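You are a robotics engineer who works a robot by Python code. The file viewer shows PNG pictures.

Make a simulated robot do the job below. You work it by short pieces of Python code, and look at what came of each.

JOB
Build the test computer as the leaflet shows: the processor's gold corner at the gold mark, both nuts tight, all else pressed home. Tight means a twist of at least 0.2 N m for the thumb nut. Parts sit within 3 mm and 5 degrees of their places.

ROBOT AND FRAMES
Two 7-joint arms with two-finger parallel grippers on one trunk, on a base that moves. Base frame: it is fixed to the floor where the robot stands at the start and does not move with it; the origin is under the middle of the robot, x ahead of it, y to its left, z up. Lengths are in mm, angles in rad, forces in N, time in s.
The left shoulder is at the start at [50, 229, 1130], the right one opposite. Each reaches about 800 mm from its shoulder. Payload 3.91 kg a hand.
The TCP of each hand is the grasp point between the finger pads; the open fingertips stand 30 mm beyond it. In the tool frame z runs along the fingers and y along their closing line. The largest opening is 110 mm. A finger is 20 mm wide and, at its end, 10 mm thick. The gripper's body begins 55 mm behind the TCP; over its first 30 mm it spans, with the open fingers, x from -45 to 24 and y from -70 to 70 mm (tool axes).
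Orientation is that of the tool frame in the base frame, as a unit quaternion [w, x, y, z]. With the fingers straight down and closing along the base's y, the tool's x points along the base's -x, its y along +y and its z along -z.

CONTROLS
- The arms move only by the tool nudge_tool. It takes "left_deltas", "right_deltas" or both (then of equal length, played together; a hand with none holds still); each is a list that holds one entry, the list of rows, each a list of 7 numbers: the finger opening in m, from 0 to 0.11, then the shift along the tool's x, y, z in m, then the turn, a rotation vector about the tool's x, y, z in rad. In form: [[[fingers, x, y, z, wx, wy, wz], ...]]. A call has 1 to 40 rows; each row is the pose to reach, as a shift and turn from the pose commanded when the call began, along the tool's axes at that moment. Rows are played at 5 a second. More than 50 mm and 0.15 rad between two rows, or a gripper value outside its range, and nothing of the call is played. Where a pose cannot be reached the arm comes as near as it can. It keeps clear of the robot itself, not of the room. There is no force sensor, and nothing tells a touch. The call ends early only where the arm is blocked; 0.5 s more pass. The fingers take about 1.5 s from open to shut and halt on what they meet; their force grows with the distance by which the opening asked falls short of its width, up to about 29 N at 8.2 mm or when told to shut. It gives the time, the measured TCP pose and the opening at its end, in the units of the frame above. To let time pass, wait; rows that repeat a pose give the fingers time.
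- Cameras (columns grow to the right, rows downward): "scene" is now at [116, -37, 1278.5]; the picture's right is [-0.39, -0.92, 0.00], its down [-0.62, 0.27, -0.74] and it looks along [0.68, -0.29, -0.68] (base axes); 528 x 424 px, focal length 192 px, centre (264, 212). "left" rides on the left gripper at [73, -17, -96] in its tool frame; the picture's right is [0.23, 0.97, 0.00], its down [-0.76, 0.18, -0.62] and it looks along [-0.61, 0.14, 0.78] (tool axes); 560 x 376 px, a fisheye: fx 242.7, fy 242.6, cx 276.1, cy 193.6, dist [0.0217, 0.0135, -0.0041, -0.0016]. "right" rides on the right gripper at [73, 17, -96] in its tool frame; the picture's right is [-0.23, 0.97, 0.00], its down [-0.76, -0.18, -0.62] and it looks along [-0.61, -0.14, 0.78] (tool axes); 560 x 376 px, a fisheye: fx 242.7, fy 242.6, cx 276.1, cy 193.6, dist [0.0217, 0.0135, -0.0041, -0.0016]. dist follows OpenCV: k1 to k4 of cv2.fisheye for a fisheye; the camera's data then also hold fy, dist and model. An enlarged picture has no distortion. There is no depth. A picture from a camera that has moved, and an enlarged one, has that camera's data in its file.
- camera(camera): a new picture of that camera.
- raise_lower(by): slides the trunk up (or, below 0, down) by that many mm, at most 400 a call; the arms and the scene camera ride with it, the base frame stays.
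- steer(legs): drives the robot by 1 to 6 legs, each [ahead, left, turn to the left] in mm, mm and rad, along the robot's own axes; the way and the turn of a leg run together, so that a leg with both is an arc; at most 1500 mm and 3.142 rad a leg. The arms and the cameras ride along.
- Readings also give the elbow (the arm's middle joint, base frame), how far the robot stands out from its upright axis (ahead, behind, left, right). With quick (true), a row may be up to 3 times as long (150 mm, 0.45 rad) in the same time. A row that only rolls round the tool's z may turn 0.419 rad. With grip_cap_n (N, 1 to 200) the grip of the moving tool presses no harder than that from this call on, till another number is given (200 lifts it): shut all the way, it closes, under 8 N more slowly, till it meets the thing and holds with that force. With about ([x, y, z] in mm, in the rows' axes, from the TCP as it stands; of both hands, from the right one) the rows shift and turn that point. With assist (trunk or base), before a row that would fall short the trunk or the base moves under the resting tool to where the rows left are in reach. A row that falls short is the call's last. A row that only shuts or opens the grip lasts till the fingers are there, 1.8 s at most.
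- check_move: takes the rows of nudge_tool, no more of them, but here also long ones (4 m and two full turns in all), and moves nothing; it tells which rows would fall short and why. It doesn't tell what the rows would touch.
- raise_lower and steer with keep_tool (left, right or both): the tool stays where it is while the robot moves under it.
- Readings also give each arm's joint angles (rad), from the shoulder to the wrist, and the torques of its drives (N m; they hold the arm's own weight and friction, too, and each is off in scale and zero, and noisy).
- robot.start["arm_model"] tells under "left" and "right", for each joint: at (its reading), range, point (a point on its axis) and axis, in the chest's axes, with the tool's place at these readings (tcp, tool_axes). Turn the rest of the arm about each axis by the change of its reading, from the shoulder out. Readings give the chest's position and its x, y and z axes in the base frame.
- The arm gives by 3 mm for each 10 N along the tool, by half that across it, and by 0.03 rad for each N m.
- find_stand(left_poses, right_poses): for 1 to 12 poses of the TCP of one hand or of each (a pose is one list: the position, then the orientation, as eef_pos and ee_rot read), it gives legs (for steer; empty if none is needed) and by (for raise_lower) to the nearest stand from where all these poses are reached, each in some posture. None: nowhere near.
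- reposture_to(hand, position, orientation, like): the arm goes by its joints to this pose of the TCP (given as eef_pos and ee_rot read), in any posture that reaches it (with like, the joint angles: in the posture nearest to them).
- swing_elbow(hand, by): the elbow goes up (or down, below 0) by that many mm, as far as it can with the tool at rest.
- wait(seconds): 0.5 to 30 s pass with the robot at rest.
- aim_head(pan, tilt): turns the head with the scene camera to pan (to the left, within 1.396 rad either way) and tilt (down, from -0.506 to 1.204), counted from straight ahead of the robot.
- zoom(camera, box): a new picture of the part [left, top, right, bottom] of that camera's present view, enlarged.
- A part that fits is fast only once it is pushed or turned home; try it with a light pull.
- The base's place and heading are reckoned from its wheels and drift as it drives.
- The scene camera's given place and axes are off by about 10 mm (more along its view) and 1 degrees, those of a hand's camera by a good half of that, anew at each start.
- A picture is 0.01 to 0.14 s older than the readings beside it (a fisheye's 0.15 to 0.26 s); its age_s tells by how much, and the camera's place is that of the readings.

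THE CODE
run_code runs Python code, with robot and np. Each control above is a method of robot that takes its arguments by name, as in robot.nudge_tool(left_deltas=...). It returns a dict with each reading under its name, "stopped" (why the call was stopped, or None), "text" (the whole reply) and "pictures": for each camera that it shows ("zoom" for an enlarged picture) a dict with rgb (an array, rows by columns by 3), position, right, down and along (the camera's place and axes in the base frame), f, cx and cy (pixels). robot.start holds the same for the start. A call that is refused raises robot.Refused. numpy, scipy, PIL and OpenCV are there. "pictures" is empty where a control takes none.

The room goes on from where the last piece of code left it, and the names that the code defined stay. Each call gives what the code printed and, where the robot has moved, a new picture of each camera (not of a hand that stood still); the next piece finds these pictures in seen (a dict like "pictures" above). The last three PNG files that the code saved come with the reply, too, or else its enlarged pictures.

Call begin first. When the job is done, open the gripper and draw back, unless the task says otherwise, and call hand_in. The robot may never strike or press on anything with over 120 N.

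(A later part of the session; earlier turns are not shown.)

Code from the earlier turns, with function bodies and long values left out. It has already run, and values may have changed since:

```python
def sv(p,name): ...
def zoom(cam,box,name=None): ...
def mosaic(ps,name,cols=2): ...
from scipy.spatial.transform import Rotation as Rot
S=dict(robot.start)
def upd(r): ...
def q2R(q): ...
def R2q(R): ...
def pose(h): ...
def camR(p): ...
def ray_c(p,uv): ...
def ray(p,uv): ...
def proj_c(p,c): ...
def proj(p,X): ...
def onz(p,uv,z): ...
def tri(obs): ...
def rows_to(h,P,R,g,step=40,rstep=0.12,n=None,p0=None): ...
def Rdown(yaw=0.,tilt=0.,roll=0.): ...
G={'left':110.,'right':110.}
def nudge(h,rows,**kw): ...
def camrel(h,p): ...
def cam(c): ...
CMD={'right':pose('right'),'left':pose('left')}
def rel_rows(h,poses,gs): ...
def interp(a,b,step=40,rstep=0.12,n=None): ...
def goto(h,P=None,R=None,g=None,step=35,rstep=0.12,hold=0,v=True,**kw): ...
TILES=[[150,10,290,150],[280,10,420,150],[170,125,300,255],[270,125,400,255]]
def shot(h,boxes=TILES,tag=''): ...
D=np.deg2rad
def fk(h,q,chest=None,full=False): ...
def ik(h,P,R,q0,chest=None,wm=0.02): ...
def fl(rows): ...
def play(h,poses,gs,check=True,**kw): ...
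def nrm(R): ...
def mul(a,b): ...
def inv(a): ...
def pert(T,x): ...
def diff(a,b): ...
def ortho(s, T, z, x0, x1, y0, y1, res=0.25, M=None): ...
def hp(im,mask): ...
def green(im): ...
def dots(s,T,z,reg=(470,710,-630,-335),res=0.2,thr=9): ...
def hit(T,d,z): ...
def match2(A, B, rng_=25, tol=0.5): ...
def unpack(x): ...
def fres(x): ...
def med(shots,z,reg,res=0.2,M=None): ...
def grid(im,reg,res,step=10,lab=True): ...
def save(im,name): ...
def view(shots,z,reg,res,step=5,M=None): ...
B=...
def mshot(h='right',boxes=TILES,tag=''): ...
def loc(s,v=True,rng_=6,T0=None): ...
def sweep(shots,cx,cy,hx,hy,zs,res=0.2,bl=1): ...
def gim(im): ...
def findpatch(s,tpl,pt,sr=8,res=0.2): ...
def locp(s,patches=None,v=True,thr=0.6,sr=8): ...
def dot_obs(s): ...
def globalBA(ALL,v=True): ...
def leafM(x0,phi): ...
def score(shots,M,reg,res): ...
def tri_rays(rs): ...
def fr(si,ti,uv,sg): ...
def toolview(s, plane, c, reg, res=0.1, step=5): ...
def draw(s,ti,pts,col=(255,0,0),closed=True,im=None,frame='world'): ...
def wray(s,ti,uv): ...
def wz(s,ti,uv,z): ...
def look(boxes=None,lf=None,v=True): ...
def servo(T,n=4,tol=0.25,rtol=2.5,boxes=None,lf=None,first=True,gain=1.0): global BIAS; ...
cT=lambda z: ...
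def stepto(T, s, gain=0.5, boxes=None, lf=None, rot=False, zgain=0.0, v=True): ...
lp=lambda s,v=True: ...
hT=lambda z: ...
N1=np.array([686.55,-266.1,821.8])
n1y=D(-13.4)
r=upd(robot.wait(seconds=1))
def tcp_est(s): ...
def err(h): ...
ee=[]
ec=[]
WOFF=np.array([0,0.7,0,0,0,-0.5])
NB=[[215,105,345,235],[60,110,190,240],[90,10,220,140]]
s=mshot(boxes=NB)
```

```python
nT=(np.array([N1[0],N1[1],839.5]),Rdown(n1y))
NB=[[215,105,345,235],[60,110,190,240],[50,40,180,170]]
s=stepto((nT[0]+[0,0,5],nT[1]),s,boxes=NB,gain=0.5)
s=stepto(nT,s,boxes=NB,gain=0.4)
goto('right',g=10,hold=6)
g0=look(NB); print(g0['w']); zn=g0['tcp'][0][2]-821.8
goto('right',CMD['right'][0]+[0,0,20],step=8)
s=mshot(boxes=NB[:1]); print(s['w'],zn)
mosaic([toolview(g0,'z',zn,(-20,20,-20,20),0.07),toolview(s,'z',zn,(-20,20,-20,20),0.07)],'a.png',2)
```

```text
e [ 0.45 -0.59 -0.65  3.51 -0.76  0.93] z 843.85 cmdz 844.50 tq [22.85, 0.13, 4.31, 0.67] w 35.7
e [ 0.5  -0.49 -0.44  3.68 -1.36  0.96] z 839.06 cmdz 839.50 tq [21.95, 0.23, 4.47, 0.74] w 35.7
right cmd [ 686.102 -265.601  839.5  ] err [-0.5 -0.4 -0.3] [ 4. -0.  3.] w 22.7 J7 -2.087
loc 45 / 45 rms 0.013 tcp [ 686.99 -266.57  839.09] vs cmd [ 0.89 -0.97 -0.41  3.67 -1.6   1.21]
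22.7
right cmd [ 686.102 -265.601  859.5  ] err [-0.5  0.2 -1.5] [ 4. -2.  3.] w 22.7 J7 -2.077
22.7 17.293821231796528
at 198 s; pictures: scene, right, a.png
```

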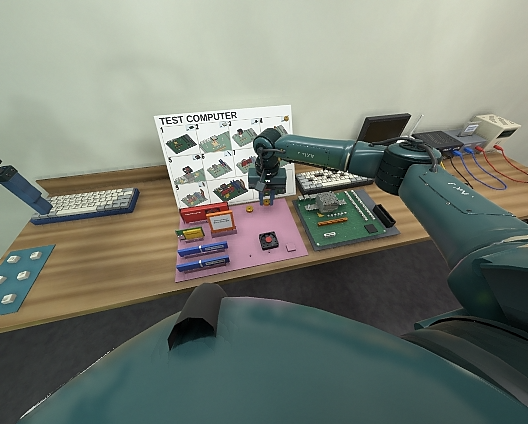

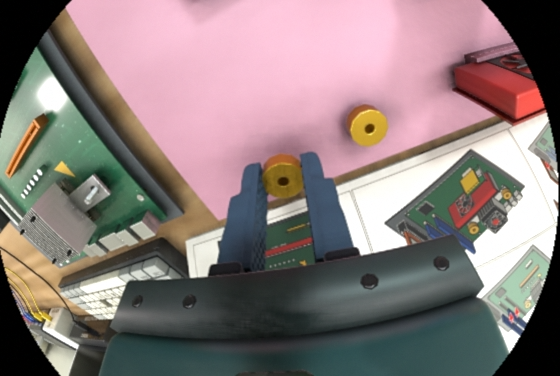

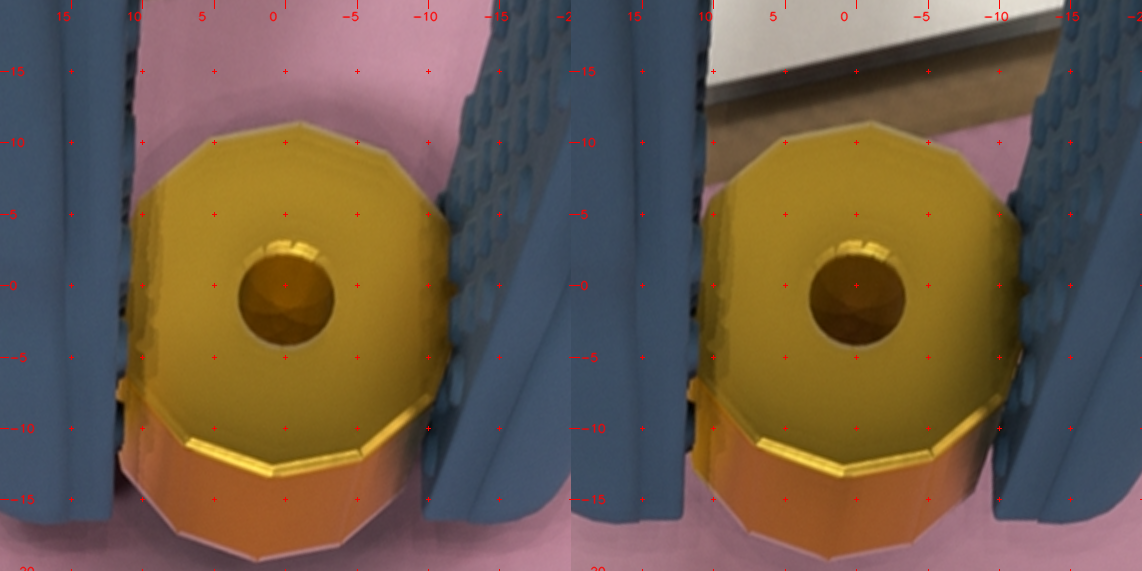

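```python
NOFF=np.array([0.9,-0.1,0])
def nutT(stud,z,yaw,off=None):
    off=NOFF if off is None else off
    R=Rdown(yaw); P=np.r_[B[stud][:2],z]-R@off; P[2]=z; return (P,R)
goto('right',CMD['right'][0]+[0,0,55],step=20)
yaw=D(20)
goto('right',*nutT('studL',910,yaw))
goto('right',*nutT('studL',888,yaw),step=12)
s=look()
s=stepto(nutT('studL',884,yaw),s)
s=stepto(nutT('studL',882,yaw),s)
mosaic(s['z'],'a.png',3)
```

```text
right cmd [ 686.102 -265.601  914.5  ] err [1.  1.5 1.1] [ 4. -0.  3.] w 22.7 J7 -2.061
right cmd [ 634.705 -396.394  910.   ] err [ 1.  -0.9 -1.4] [ 0. -2.  4.] w 22.7 J7 -2.759
right cmd [ 634.705 -396.394  888.   ] err [ 0.4 -1.5  0.7] [ 1. -4.  2.] w 22.7 J7 -2.761
loc 60 / 62 rms 0.020 tcp [ 635.37 -397.71  887.46] vs cmd [ 0.66 -1.32 -0.54  2.1  -2.52  1.27]
e [-0.14  0.03 -0.78  1.88 -2.46  1.43] z 883.22 cmdz 884.00 tq [19.41, 0.64, 4.7, 0.82] w 22.7
e [ 0.03 -0.11 -0.33  1.82 -2.73  1.42] z 881.67 cmdz 882.00 tq [18.56, 0.57, 4.97, 0.66] w 22.7
at 204 s; pictures: scene, right, a.png
```

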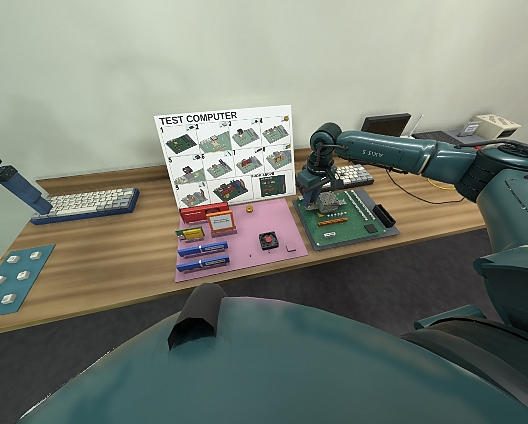

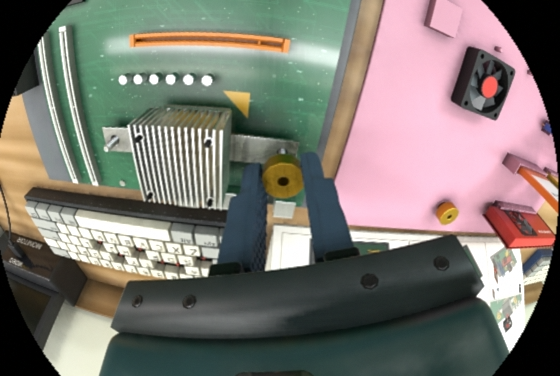

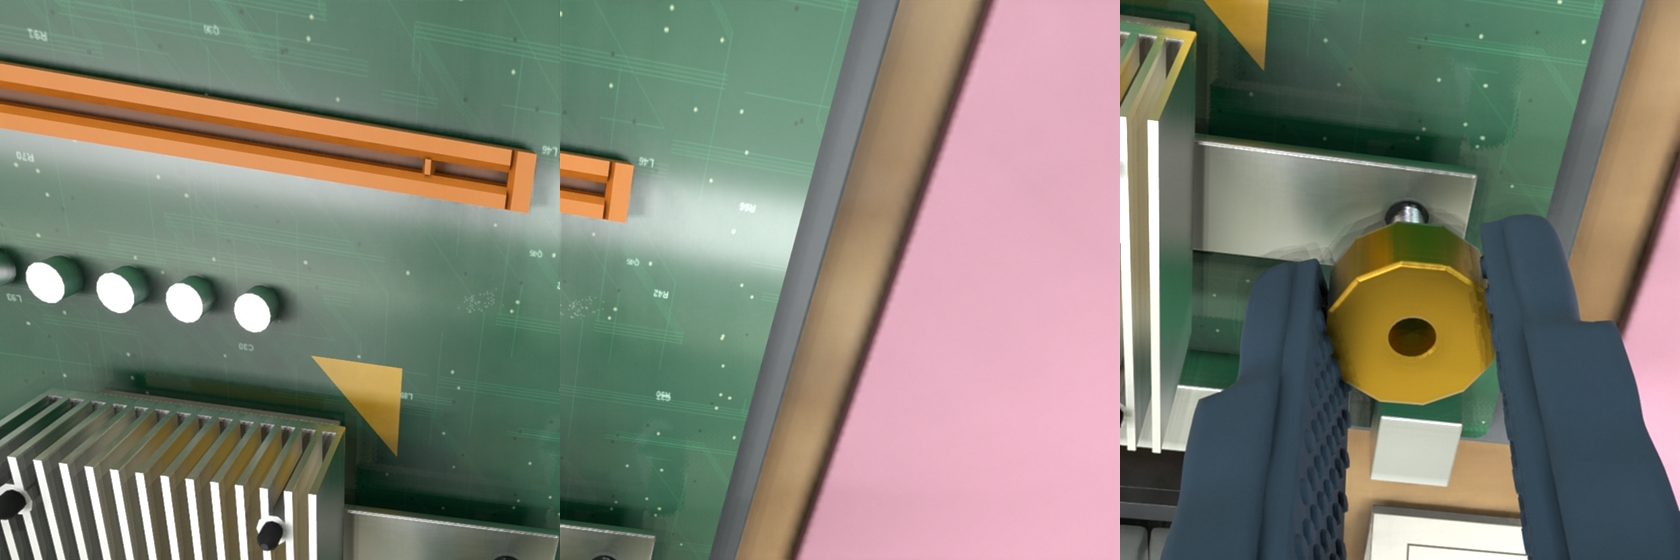

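```python
LBn=[[160,20,290,150],[215,105,345,235],[260,10,380,130]]
for z in (879.5,877.5,875.5,873.5,871.5,869.5):
    s=stepto(nutT('studL',z,yaw),s,gain=0.3,boxes=LBn)
    if s['tcp'][0][2]-z>1.2: break
mosaic([s['z'][1],toolview(s,'z',zn,(-20,20,-20,20),0.07),zoom('scene',[290,170,350,220])],'a.png',3)
```

```text
e [-0.02 -0.13 -0.68  2.08 -2.46  1.57] z 878.82 cmdz 879.50 tq [18.98, 0.47, 5.08, 0.7] w 22.7
e [-0.01 -0.11 -0.86  2.02 -2.51  1.54] z 876.64 cmdz 877.50 tq [18.82, 0.41, 5.06, 0.54] w 22.7
e [-0.02 -0.12 -0.05  2.09 -2.74  1.54] z 875.45 cmdz 875.50 tq [19.22, 0.33, 4.95, 0.68] w 22.7
e [-0.56  0.05 -0.05  2.   -4.19  1.43] z 873.45 cmdz 873.50 tq [17.77, 0.75, 4.34, 0.94] w 22.7
e [ 0.1  -0.02 -0.75  0.7  -2.97  0.08] z 870.75 cmdz 871.50 tq [18.25, -0.32, 4.94, 1.28] w 22.7
e [ 0.11 -0.01  1.24  0.5  -2.76  0.6 ] z 870.74 cmdz 869.50 tq [15.95, -0.68, 4.09, 1.16] w 22.7
at 210 s; pictures: scene, right, a.png
```

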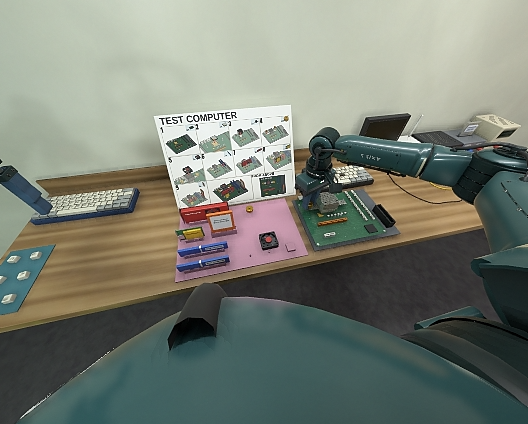

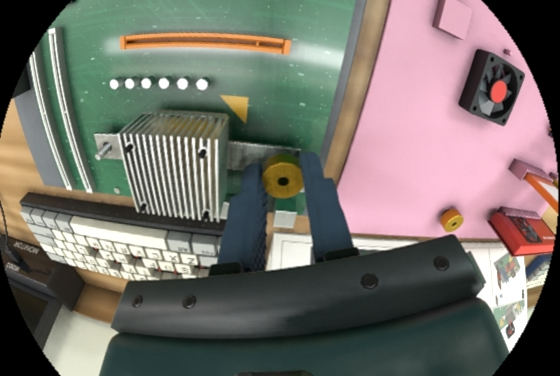

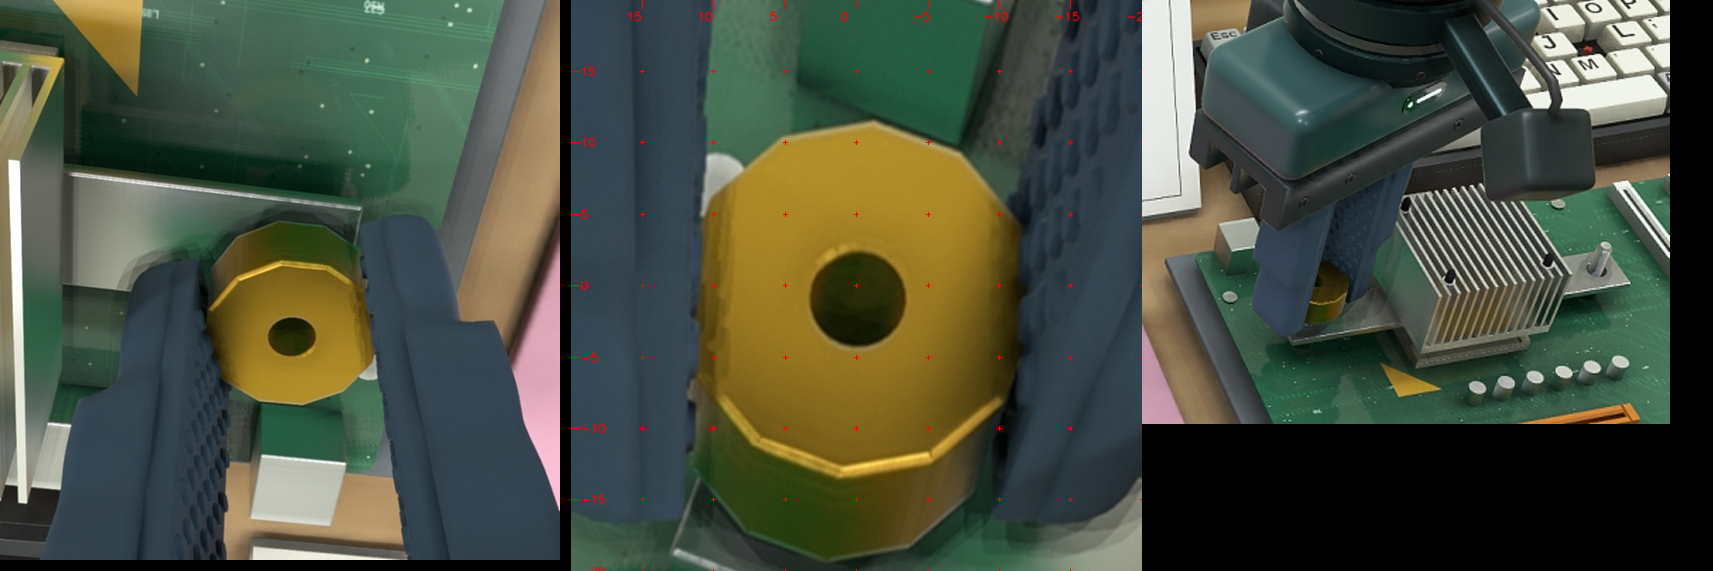

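```python
def tq(h='right',n=4):
    T=[]
    for i in range(n):
        r=upd(robot.wait(seconds=0.5)); T.append(r[h+'_joint torques'])
    return np.mean(T,0)
def spin(dyaw,dz=0,off=None,g=None,rstep=0.14):
    # turn about the nut's axis as commanded now (dyaw<0: clockwise from above)
    off=NOFF if off is None else off
    P0,R0=CMD['right']; c=P0+R0@off; n=int(max(1,np.ceil(abs(dyaw)/rstep))); ps=[]
    for i in range(1,n+1):
        R=Rot.from_euler('z',dyaw*i/n).as_matrix()@R0; ps.append((c-R@off+[0,0,dz*i/n],R))
    return play('right',ps,[G['right'] if g is None else g]*n)
def yawof(R): return np.rad2deg(np.arctan2(-R[1,0],-R[0,0]))
def rep(stud,boxes=None):
    s=mshot(boxes=boxes or LBn); ok=loc(s,v=False)
    T=s['tcp'] if ok else tcp_est(s); s['tcp']=T
    c=T[0]+T[1]@NOFF
    print('fix' if ok else 'est','yaw %.1f lag %.1f mrad'%(yawof(T[1]),diff(T,CMD['right'])[5]),'axis off',(c-B[stud])[:2].round(2),'z %.2f cmd %.2f'%(T[0][2],CMD['right'][0][2]),'J7 %.2f'%s['q'][6],'tq7',S['right_joint torques'][6],'tq1',S['right_joint torques'][0],'w',s['w'])
    return s
ims=[]
for k in range(4):
    spin(D(-45),-0.12); s=rep('studL'); ims.append(toolview(s,'z',zn,(-20,20,-20,20),0.1))
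mosaic(ims,'a.png',4)
```

```text
fix yaw -24.9 lag 2.4 mrad axis off [ 0.09 -0.17] z 870.63 cmd 869.38 J7 -1.98 tq7 0.08 tq1 15.98 w 22.6
fix yaw -70.2 lag -2.8 mrad axis off [-0.03 -0.18] z 870.50 cmd 869.26 J7 -1.19 tq7 0.08 tq1 16.11 w 22.6
fix yaw -115.0 lag 0.0 mrad axis off [-0.16 -0.14] z 870.33 cmd 869.14 J7 -0.41 tq7 0.03 tq1 16.09 w 22.6
fix yaw -160.0 lag 0.4 mrad axis off [-0.24 -0.03] z 870.21 cmd 869.02 J7 0.38 tq7 0.04 tq1 16.01 w 22.6
at 218 s; pictures: scene, right, a.png
```

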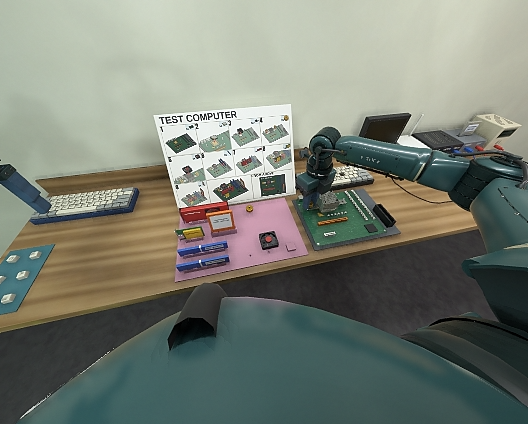

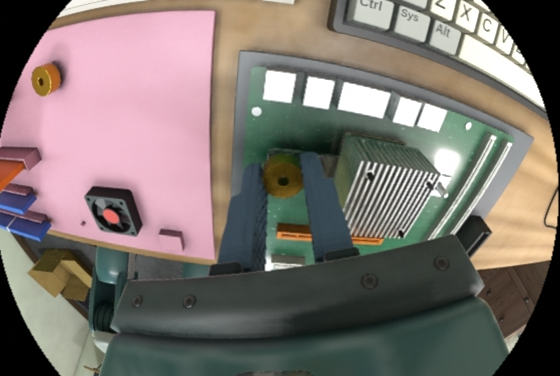

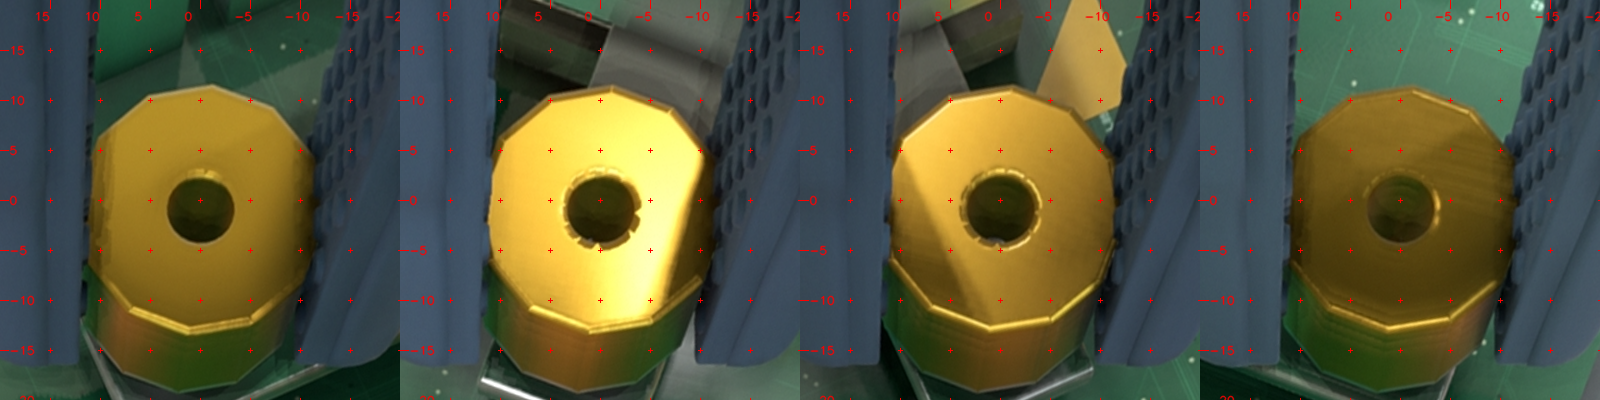

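```python
spin(D(-70),-0.2); s=rep('studL')
spin(D(-70),-0.2); s=rep('studL')
def regrip(stud,back,z,open_=32):
    global NOFF
    c=CMD['right']; goto('right',np.r_[c[0][:2],z],v=False)
    goto('right',g=open_,hold=2,v=False)
    P0,R0=CMD['right']; cen=P0+R0@NOFF; NOFF=np.zeros(3); cen[2]=z
    goto('right',cen,v=False)
    spin(back,0,rstep=0.35)
    s=look(LBn,v=False); T=(np.r_[B[stud][:2],z],s['tcp'][1])
    for i in range(2):
        if np.abs(diff(s['tcp'],T)[:2]).max()>0.45: s=stepto(T,s,gain=0.5,boxes=LBn,v=False)
    goto('right',g=10,hold=3,v=False)
    return rep(stud)
s=regrip('studL',D(300),869.6)
mosaic([s['z'][1],toolview(s,'z',zn,(-20,20,-20,20),0.07)],'a.png',2)
```

```text
fix yaw 130.1 lag 1.1 mrad axis off [-0.14  0.11] z 870.04 cmd 868.82 J7 1.59 tq7 0.09 tq1 16.2 w 22.6
fix yaw 60.0 lag -0.3 mrad axis off [0.08 0.15] z 869.79 cmd 868.62 J7 2.81 tq7 0.04 tq1 15.59 w 22.6
Traceback (most recent call last):
  File "code51", line 16, in <module>
    s=regrip('studL',D(300),869.6)
  File "code51", line 10, in regrip
    spin(back,0,rstep=0.35)
    ~~~~^^^^^^^^^^^^^^^^^^^
  File "code50", line 13, in spin
    return play('right',ps,[G['right'] if g is None else g]*n)
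  File "code13", line 9, in play
    if 'every row is in reach' not in c['text']: raise RuntimeError(c['text'])
                                                 ^^^^^^^^^^^^^^^^^^^^^^^^^^^^^
RuntimeError: right hand would fall short: row 9, 10, 11, 12, 13, 14, 15 (row 9: joint 6, 7 at its end (1 is at the shoulder); short by 1.0 mm and 2.653 rad; another posture of the arm reaches the last pose; with assist the robot looks for a place from which the rows are in reach)
at 225 s; pictures: scene, right, 717_zoom.png, 718_zoom.png, 719_zoom.png
```

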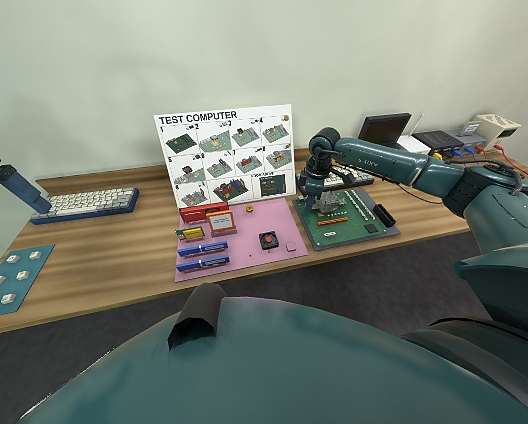

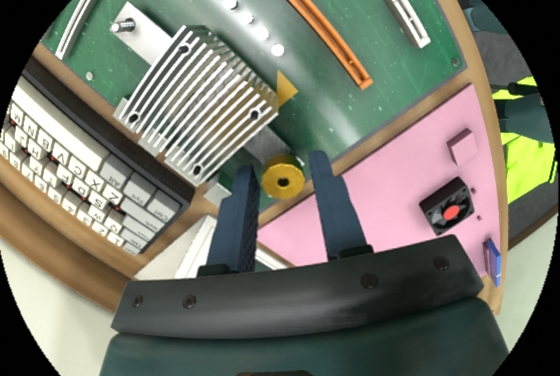

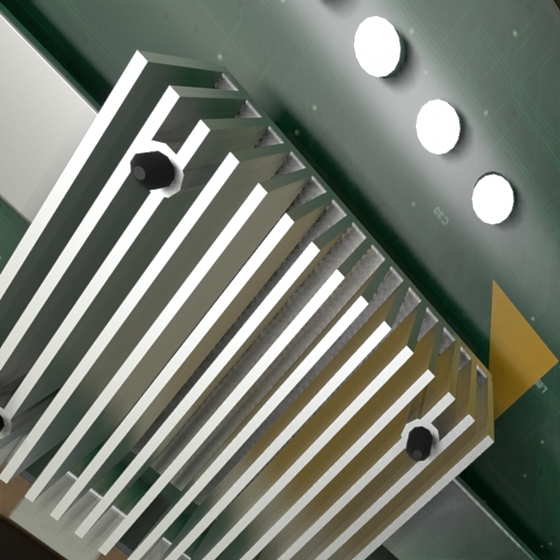

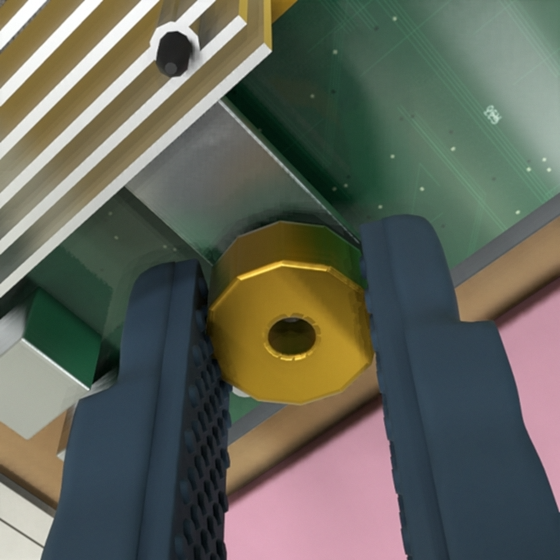

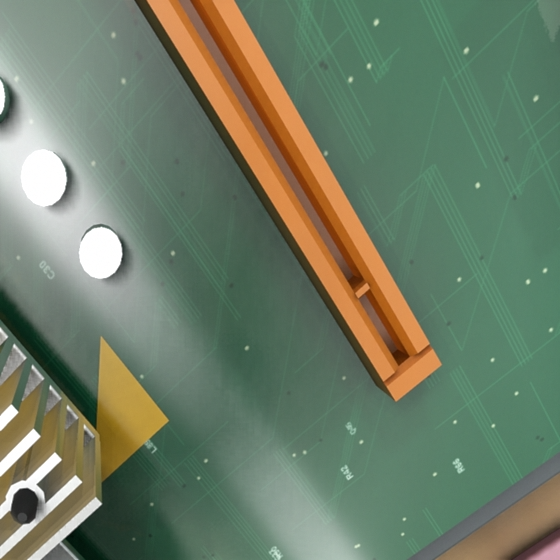

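```python
_spin=spin
def spin(dyaw,dz=0,**kw):
    k=int(np.ceil(abs(dyaw)/D(165)))
    for i in range(k): r=_spin(dyaw/k,dz/k,**kw)
    return r
def regrip2(stud,back,z):
    spin(back,0,rstep=0.35)
    s=look(LBn,v=False); T=(np.r_[B[stud][:2],z],s['tcp'][1])
    for i in range(2):
        if np.abs(diff(s['tcp'],T)[:2]).max()>0.45: s=stepto(T,s,gain=0.5,boxes=LBn,v=False)
    goto('right',g=10,hold=3,v=False)
    return rep(stud)
s=regrip2('studL',D(300),869.6)
def nuttop(s): 
    return toolview(s,'z',s['tcp'][0][2]-NZ,(-20,20,-20,20),0.07)
NZ=869.79-zn
mosaic([s['z'][1],nuttop(s)],'a.png',2)
```

```text
fix yaw -0.2 lag -4.3 mrad axis off [ 0.32 -0.05] z 869.01 cmd 869.60 J7 -2.41 tq7 0.02 tq1 18.36 w 23.7
at 231 s; pictures: scene, right, a.png
```

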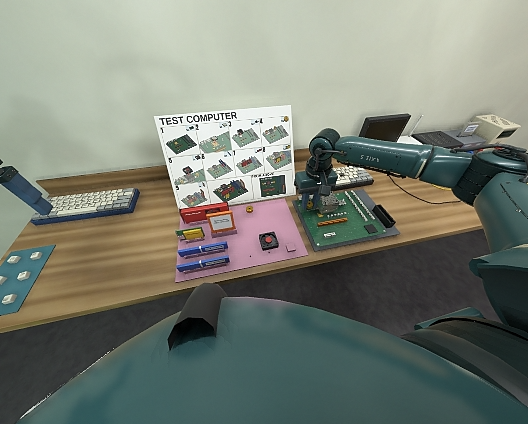

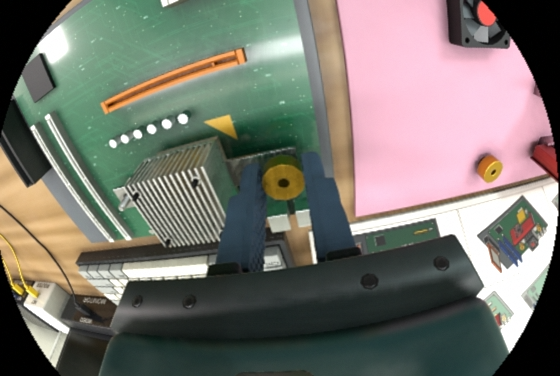

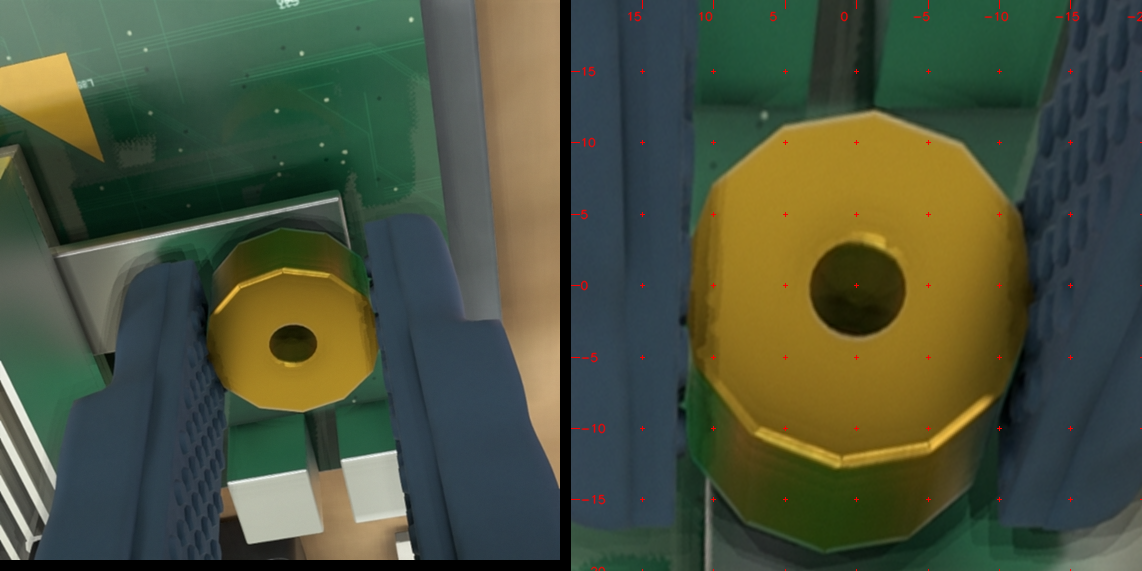

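```python
def stroke(stud,total,inc,pitch=1.0,lim=0.2,every=3):
    done=0; T=[]
    while done<total-1e-6:
        a=min(inc,total-done); spin(D(-a),-pitch*a/360); done+=a
        t=S['right_joint torques'][6]; T.append(t)
        if abs(t)>lim:
            t=tq(n=3)[6]; 
            if abs(t)>lim*0.8: print('torque',T,t,'after',done); return False,done
    print('torques',T); return True,done
goto('right',g=32,hold=2,v=False)
s=regrip2('studL',D(15),869.6)
ok,dn=stroke('studL',315,45); s=rep('studL')
NZ-=dn/360
ims=[nuttop(s)]
if ok:
    goto('right',g=32,hold=2,v=False); s=regrip2('studL',D(315),CMD['right'][0][2]); ims.append(nuttop(s))
    ok,dn=stroke('studL',315,22.5); s=rep('studL'); NZ-=dn/360; ims.append(nuttop(s))
print(NZ); mosaic(ims,'a.png',3)
```

```text
fix yaw 14.7 lag -5.2 mrad axis off [0.26 0.02] z 868.96 cmd 869.60 J7 -2.67 tq7 0.05 tq1 18.39 w 22.4
torques [0.05, 0.06, 0.0, 0.07, 0.12, 0.09, 0.05]
fix yaw 59.7 lag -5.4 mrad axis off [0.03 0.27] z 868.07 cmd 868.73 J7 2.81 tq7 -0.03 tq1 20.88 w 22.4
fix yaw 15.0 lag 0.8 mrad axis off [0.01 0.  ] z 868.36 cmd 868.73 J7 -2.67 tq7 0.03 tq1 18.25 w 22.5
torques [0.05, 0.05, 0.06, 0.05, 0.05, 0.07, 0.05, 0.07, 0.07, 0.06, 0.07, 0.09, 0.07, 0.07]
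fix yaw 59.9 lag -1.6 mrad axis off [-0.07  0.08] z 867.48 cmd 867.85 J7 2.81 tq7 0.03 tq1 18.41 w 22.5
850.7461787682034
at 269 s; pictures: scene, right, a.png
```

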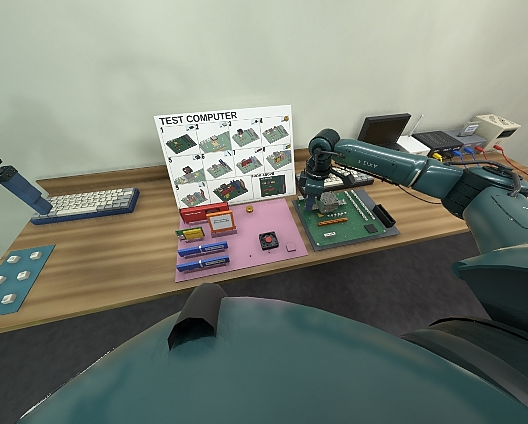

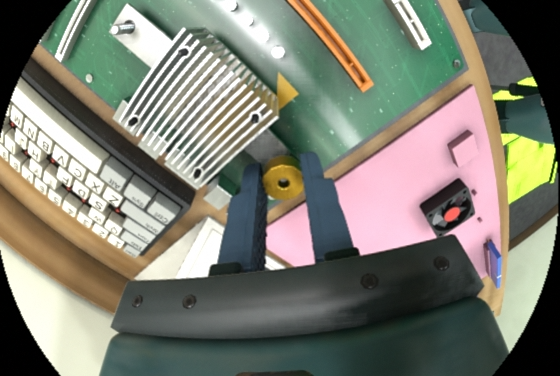

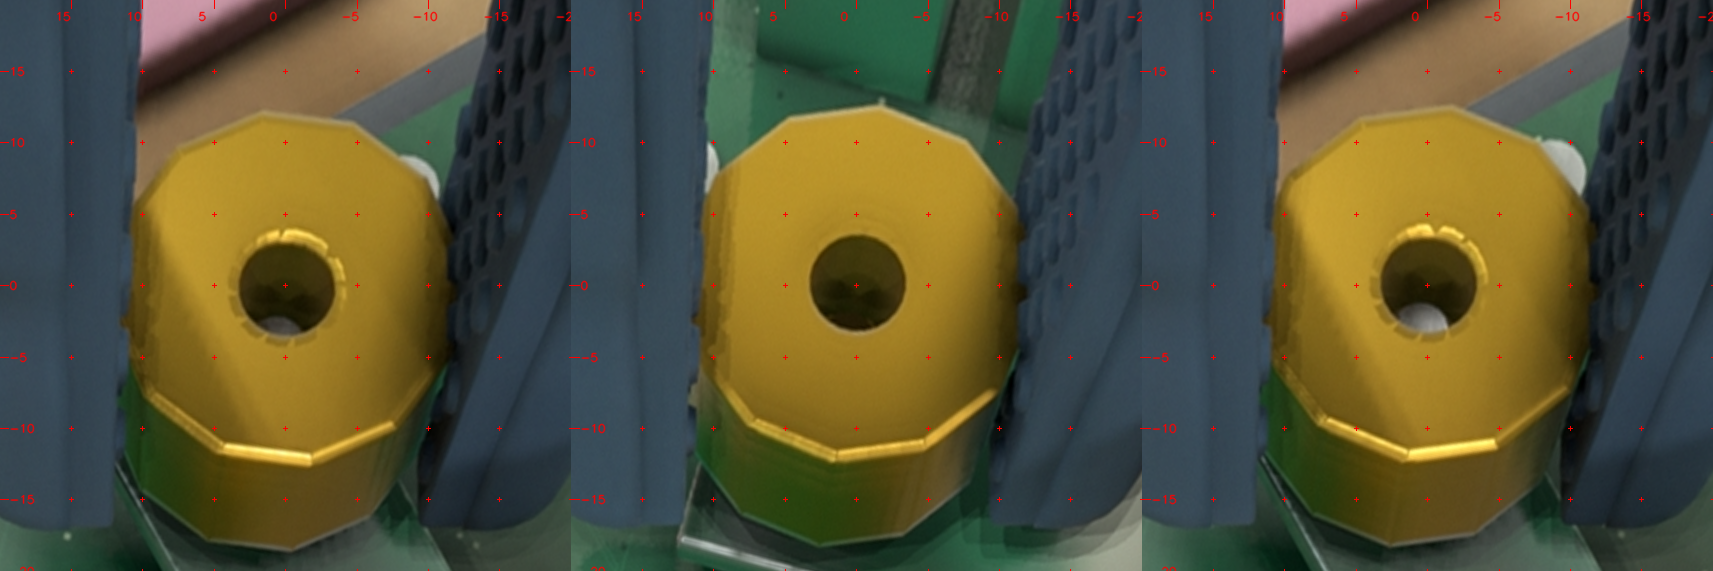

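```python
ims=[]
for k in range(2):
    goto('right',g=32,hold=2,v=False); s=regrip2('studL',D(315),CMD['right'][0][2]); ims.append(nuttop(s))
    ok,dn=stroke('studL',315,15,lim=0.17); s=rep('studL'); NZ-=dn/360; ims.append(nuttop(s))
    if not ok: break
print(NZ); mosaic(ims,'a.png',2)
```

```text
fix yaw 14.9 lag -1.8 mrad axis off [-0.02  0.04] z 866.77 cmd 867.85 J7 -2.67 tq7 0.06 tq1 18.25 w 22.4
torques [0.02, 0.08, 0.08, 0.06, 0.09, 0.08, 0.05, 0.07, 0.07, 0.09, 0.05, 0.05, 0.05, 0.07, 0.06, 0.05, 0.04, 0.07, 0.07, 0.06, 0.05]
fix yaw 59.7 lag -4.9 mrad axis off [-0.  0.] z 866.03 cmd 866.98 J7 2.81 tq7 0.08 tq1 22.74 w 22.4
fix yaw 14.8 lag -4.0 mrad axis off [-0.03 -0.07] z 866.74 cmd 866.98 J7 -2.67 tq7 0.04 tq1 18.25 w 22.5
torques [-0.01, -0.02, 0.07, 0.08, 0.04, 0.04, 0.1, 0.05, 0.04, 0.07, 0.0, 0.08, 0.09, 0.04, 0.08, 0.03, 0.02, 0.05, 0.04, -0.01, 0.09]
fix yaw 59.9 lag -1.3 mrad axis off [-0.01  0.06] z 865.91 cmd 866.10 J7 2.81 tq7 0.02 tq1 24.22 w 22.5
848.9961787682034
at 322 s; pictures: scene, a.png
```

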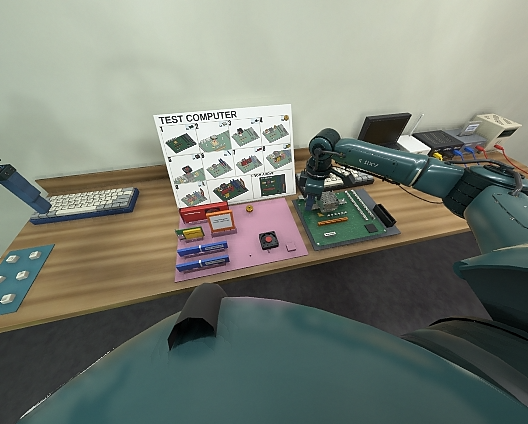

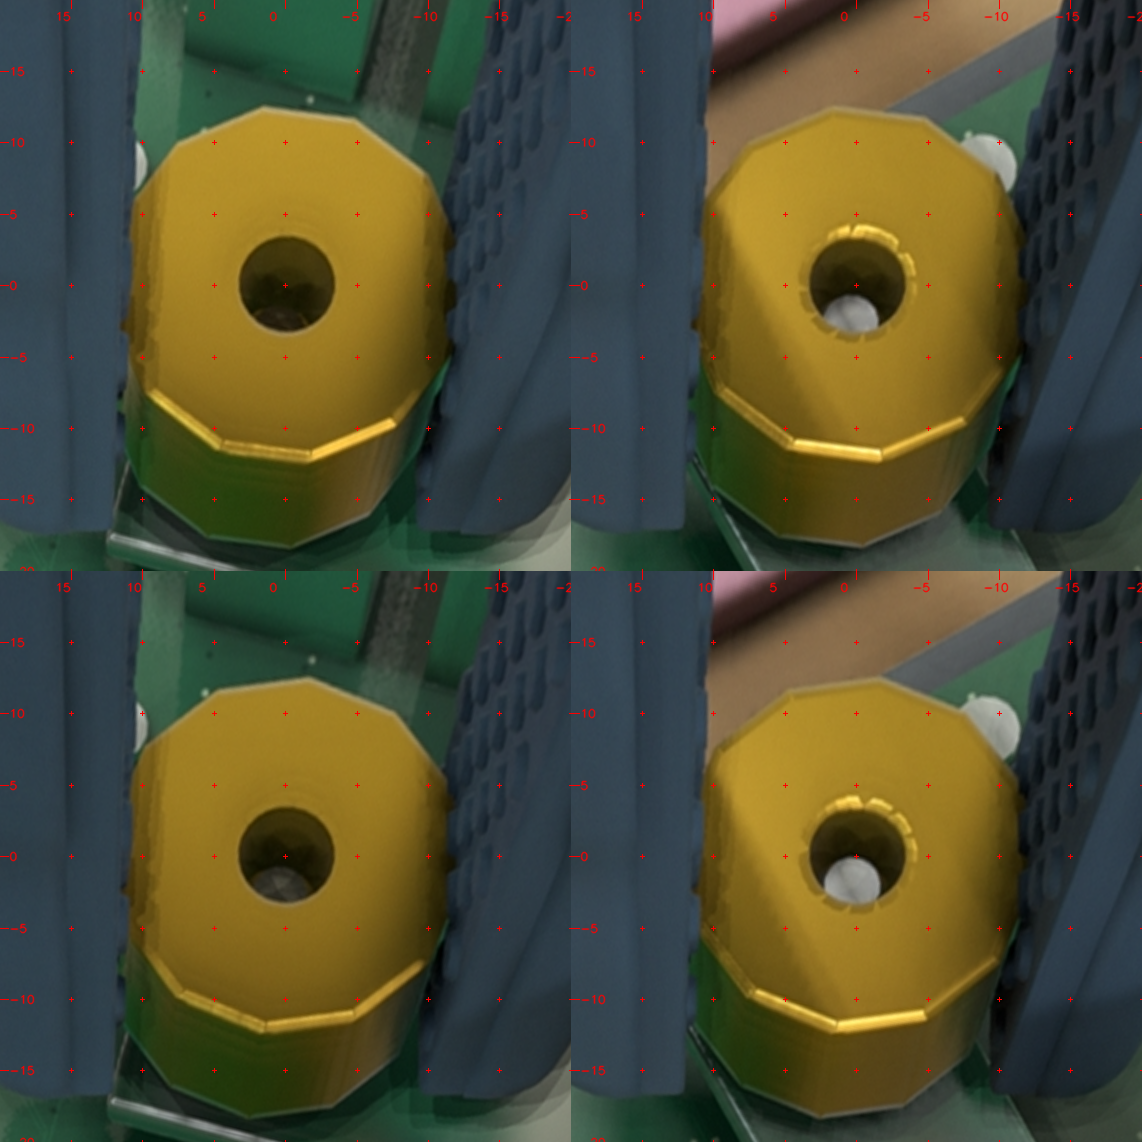

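```python
ims=[]
for k in range(2):
    goto('right',g=32,hold=2,v=False); s=regrip2('studL',D(315),866.2); ims.append(nuttop(s))
    if k==0: sz=[zoom('scene',[295,185,335,217]),zoom('scene',[240,190,280,222])]
    ok,dn=stroke('studL',315,15,lim=0.17); s=rep('studL'); NZ-=dn/360; ims.append(nuttop(s))
    if not ok: break
print(NZ); mosaic(ims+sz,'a.png',3)
```

```text
fix yaw 14.8 lag -2.9 mrad axis off [0.46 0.08] z 866.81 cmd 866.20 J7 -2.67 tq7 0.06 tq1 18.7 w 22.3
torque [0.1, 0.13, 0.13, 0.09, 0.16, 0.17, 0.17, 0.2, 0.17, 0.24, 0.27, 0.24] 0.15333333333333332 after 180
fix yaw -165.0 lag 0.7 mrad axis off [-0.45 -0.21] z 866.54 cmd 865.70 J7 0.46 tq7 0.12 tq1 19.5 w 22.7
848.4961787682034
at 347 s; pictures: scene, right, a.png
```

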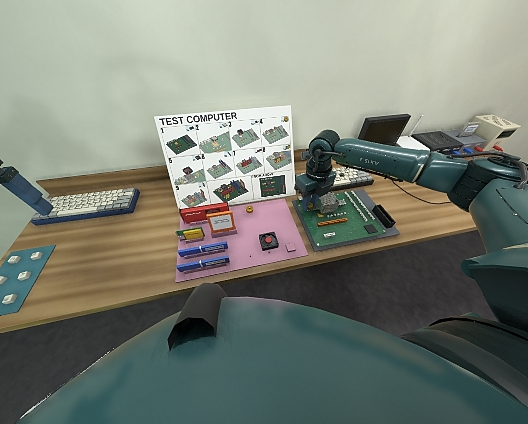

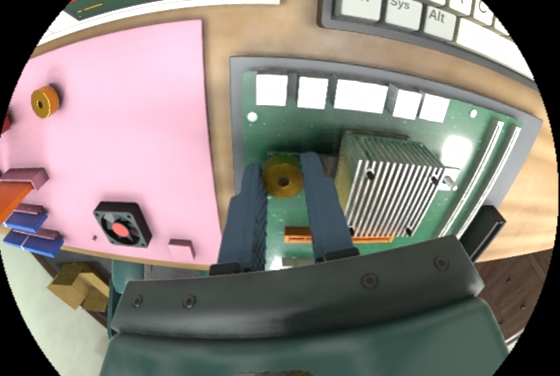

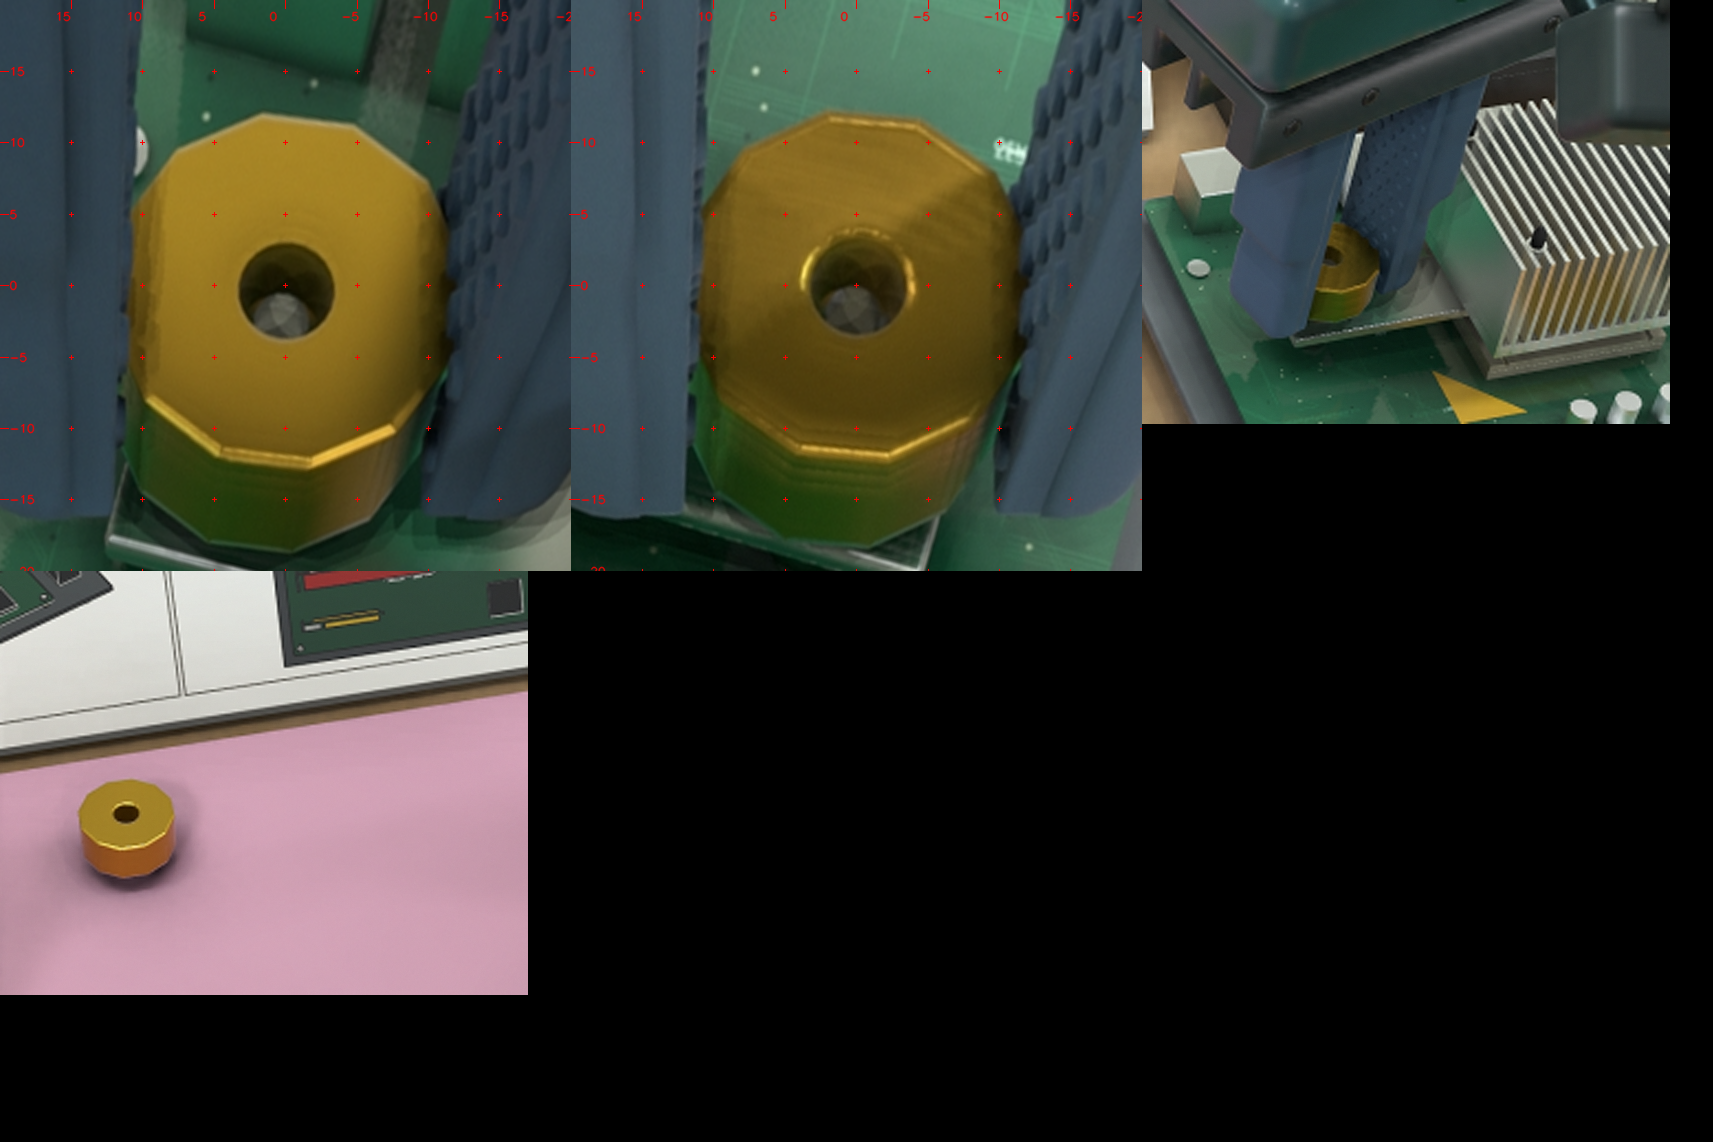

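```python
NL=dict(z=NZ,flat=yawof(CMD['right'][1]))
goto('right',g=32,hold=2,v=False)
goto('right',CMD['right'][0]+[0,0,55],step=15)
goto('right',[625,-450,925],Rdown(D(-170))); sa=look(TILES)
goto('right',[625,-450,925],Rdown(D(-90))); sb=look(TILES)
goto('right',[640,-460,925],Rdown(D(0))); sc_=look(TILES)
def heights(ss):
    for nm,cx,cy,hx,hy,z0,z1 in (('barL',633.9,-419,12,5,828,838),('barR',632,-499,12,5,828,838),('barR end',631.7,-528,12,4,828,838),('topL',606,-436,3,6,860,870),('topR',605.5,-481,3,6,860,870),('topL2',659,-437,3,6,860,870),('topR2',658.5,-482,3,6,860,870),('nutL',633.9,-396.8,10,10,844,856),('nutR',631.8,-520.8,10,10,844,856)):
        z,o_=sweep(ss,cx,cy,hx,hy,np.arange(z0,z1,.1)); print(nm,round(z,1),round(o_.max(),2),end=' | ')
heights([sa,sb,sc_]); mosaic(sc_['z'],'a.png')
```

```text
right cmd [ 634.549 -395.873  920.7  ] err [-0.1 -0.7  1.3] [2. 0. 3.] w 32.4 J7 0.469
right cmd [ 625. -450.  925.] err [-0.9  0.4  1.2] [2. 0. 3.] w 32.4 J7 0.442
loc 165 / 170 rms 0.022 tcp [ 624.68 -451.1   925.46] vs cmd [-0.32 -1.1   0.46  1.52  0.53  1.52]
right cmd [ 625. -450.  925.] err [ 0.6 -1.7  1.5] [-1. -4.  4.] w 32.4 J7 -0.953
loc 161 / 164 rms 0.022 tcp [ 624.81 -450.97  926.22] vs cmd [-0.19 -0.97  1.22 -1.64 -0.88 -1.24]
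right cmd [ 640. -460.  925.] err [-1.1 -0.6  1.7] [ 4. -0.  3.] w 32.4 J7 -2.587
loc 167 / 168 rms 0.024 tcp [ 639.81 -460.55  926.9 ] vs cmd [-0.19 -0.55  1.9   2.65 -0.03  1.7 ]
barL 832.2 0.79 | barR 833.4 0.28 | barR end 833.8 0.57 | topL 864.7 0.93 | topR 865.4 0.36 | topL2 864.6 0.34 | topR2 863.6 0.21 | nutL 846.4 0.43 | nutR 845.9 0.1 |
at 357 s; pictures: scene, right, a.png
```

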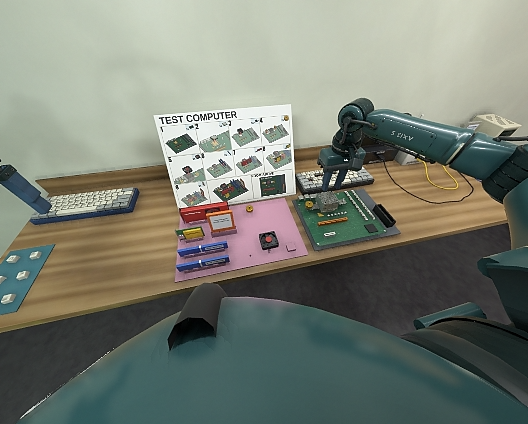

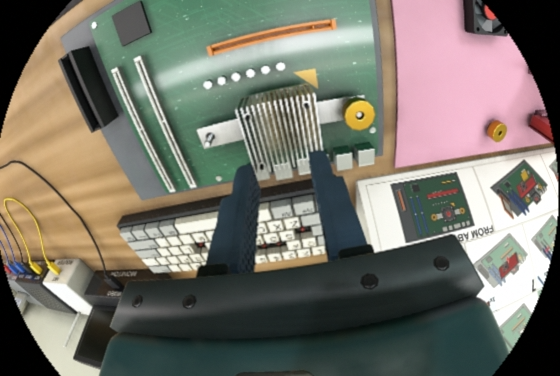

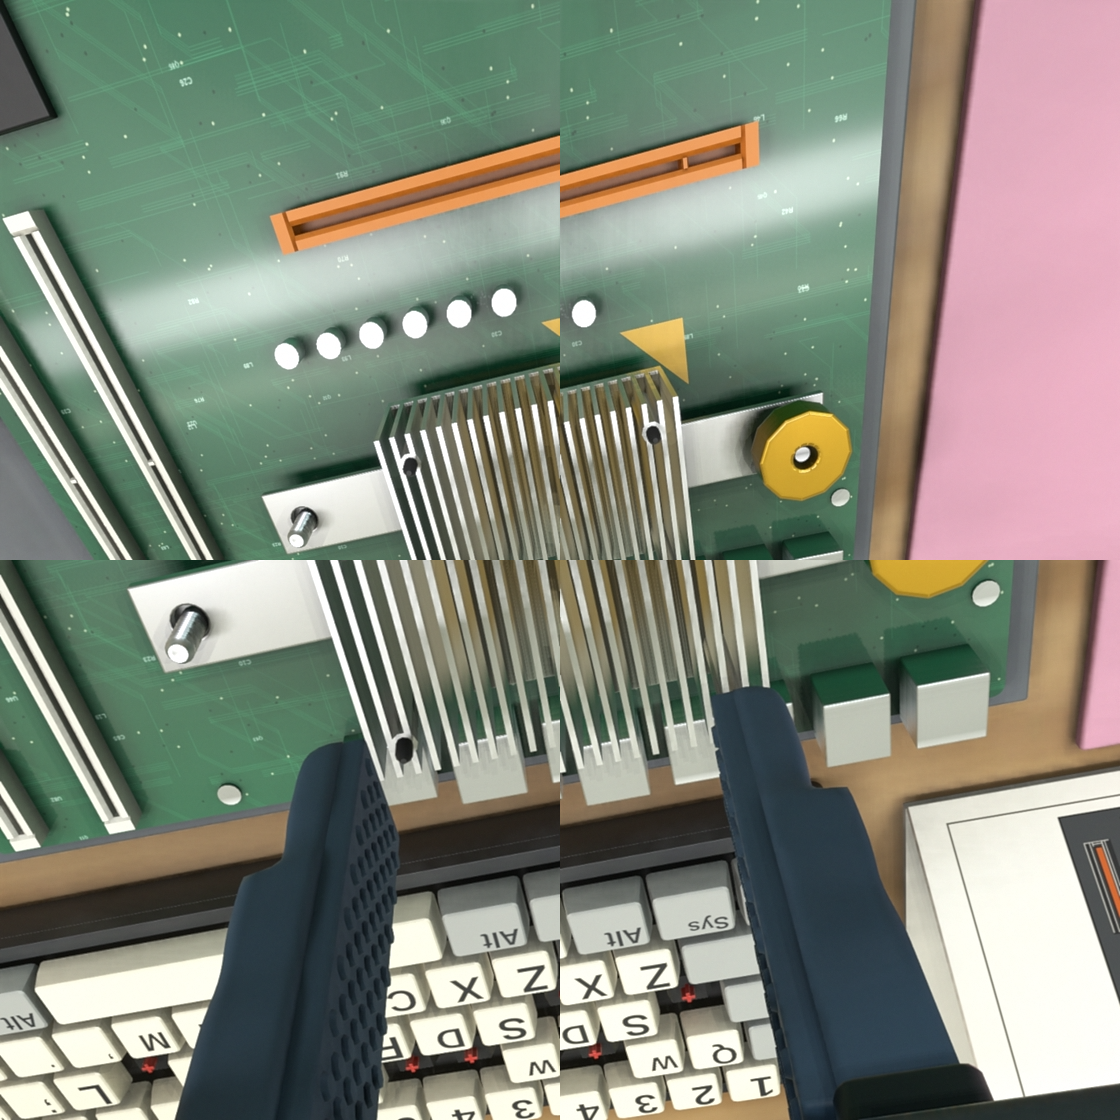

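```python
N2=np.array([686.9,-207.4,821.8]); n2y=D(-10)
goto('right',[680,-260,925],Rdown(n2y),g=36); goto('right',[N2[0],N2[1],900]); goto('right',[N2[0]-0.3,N2[1],860],step=15)
NB=[[215,105,345,235],[40,110,170,240],[30,50,160,180]]
s=mshot(boxes=NB); ok=loc(s)
nT=(np.array([N2[0]-0.2,N2[1],839.7]),Rdown(n2y))
if ok:
    s=stepto((nT[0]+[0,0,5],nT[1]),s,boxes=NB,gain=0.5)
    s=stepto(nT,s,boxes=NB,gain=0.4)
mosaic(s['z']+[view([s],821.8,(658,714,-236,-180),0.1)],'a.png')
```

```text
right cmd [ 680. -260.  925.] err [-3.1 -0.9  2.5] [ 2. -2. -2.] w 36.5 J7 -2.075
right cmd [ 686.9 -207.4  900. ] err [-1.4 -0.2  3.4] [-0. -0. -2.] w 36.5 J7 -2.049
right cmd [ 686.6 -207.4  860. ] err [-0.8  0.2  1. ] [ 2. -0. -0.] w 36.5 J7 -2.063
loc 54 / 56 rms 0.044 tcp [ 686.36 -208.5   862.18] vs cmd [-0.24 -1.1   2.18  2.26 -1.17 -2.44]
e [ 0.01 -0.32  1.5   2.46 -1.07 -2.46] z 846.20 cmdz 844.70 tq [22.43, 0.27, 4.24, 1.12] w 36.5
e [ 0.02 -0.31  1.45  2.59 -1.29 -2.56] z 841.15 cmdz 839.70 tq [22.92, -0.53, 4.12, 1.2] w 36.5
at 364 s; pictures: scene, right, a.png
```

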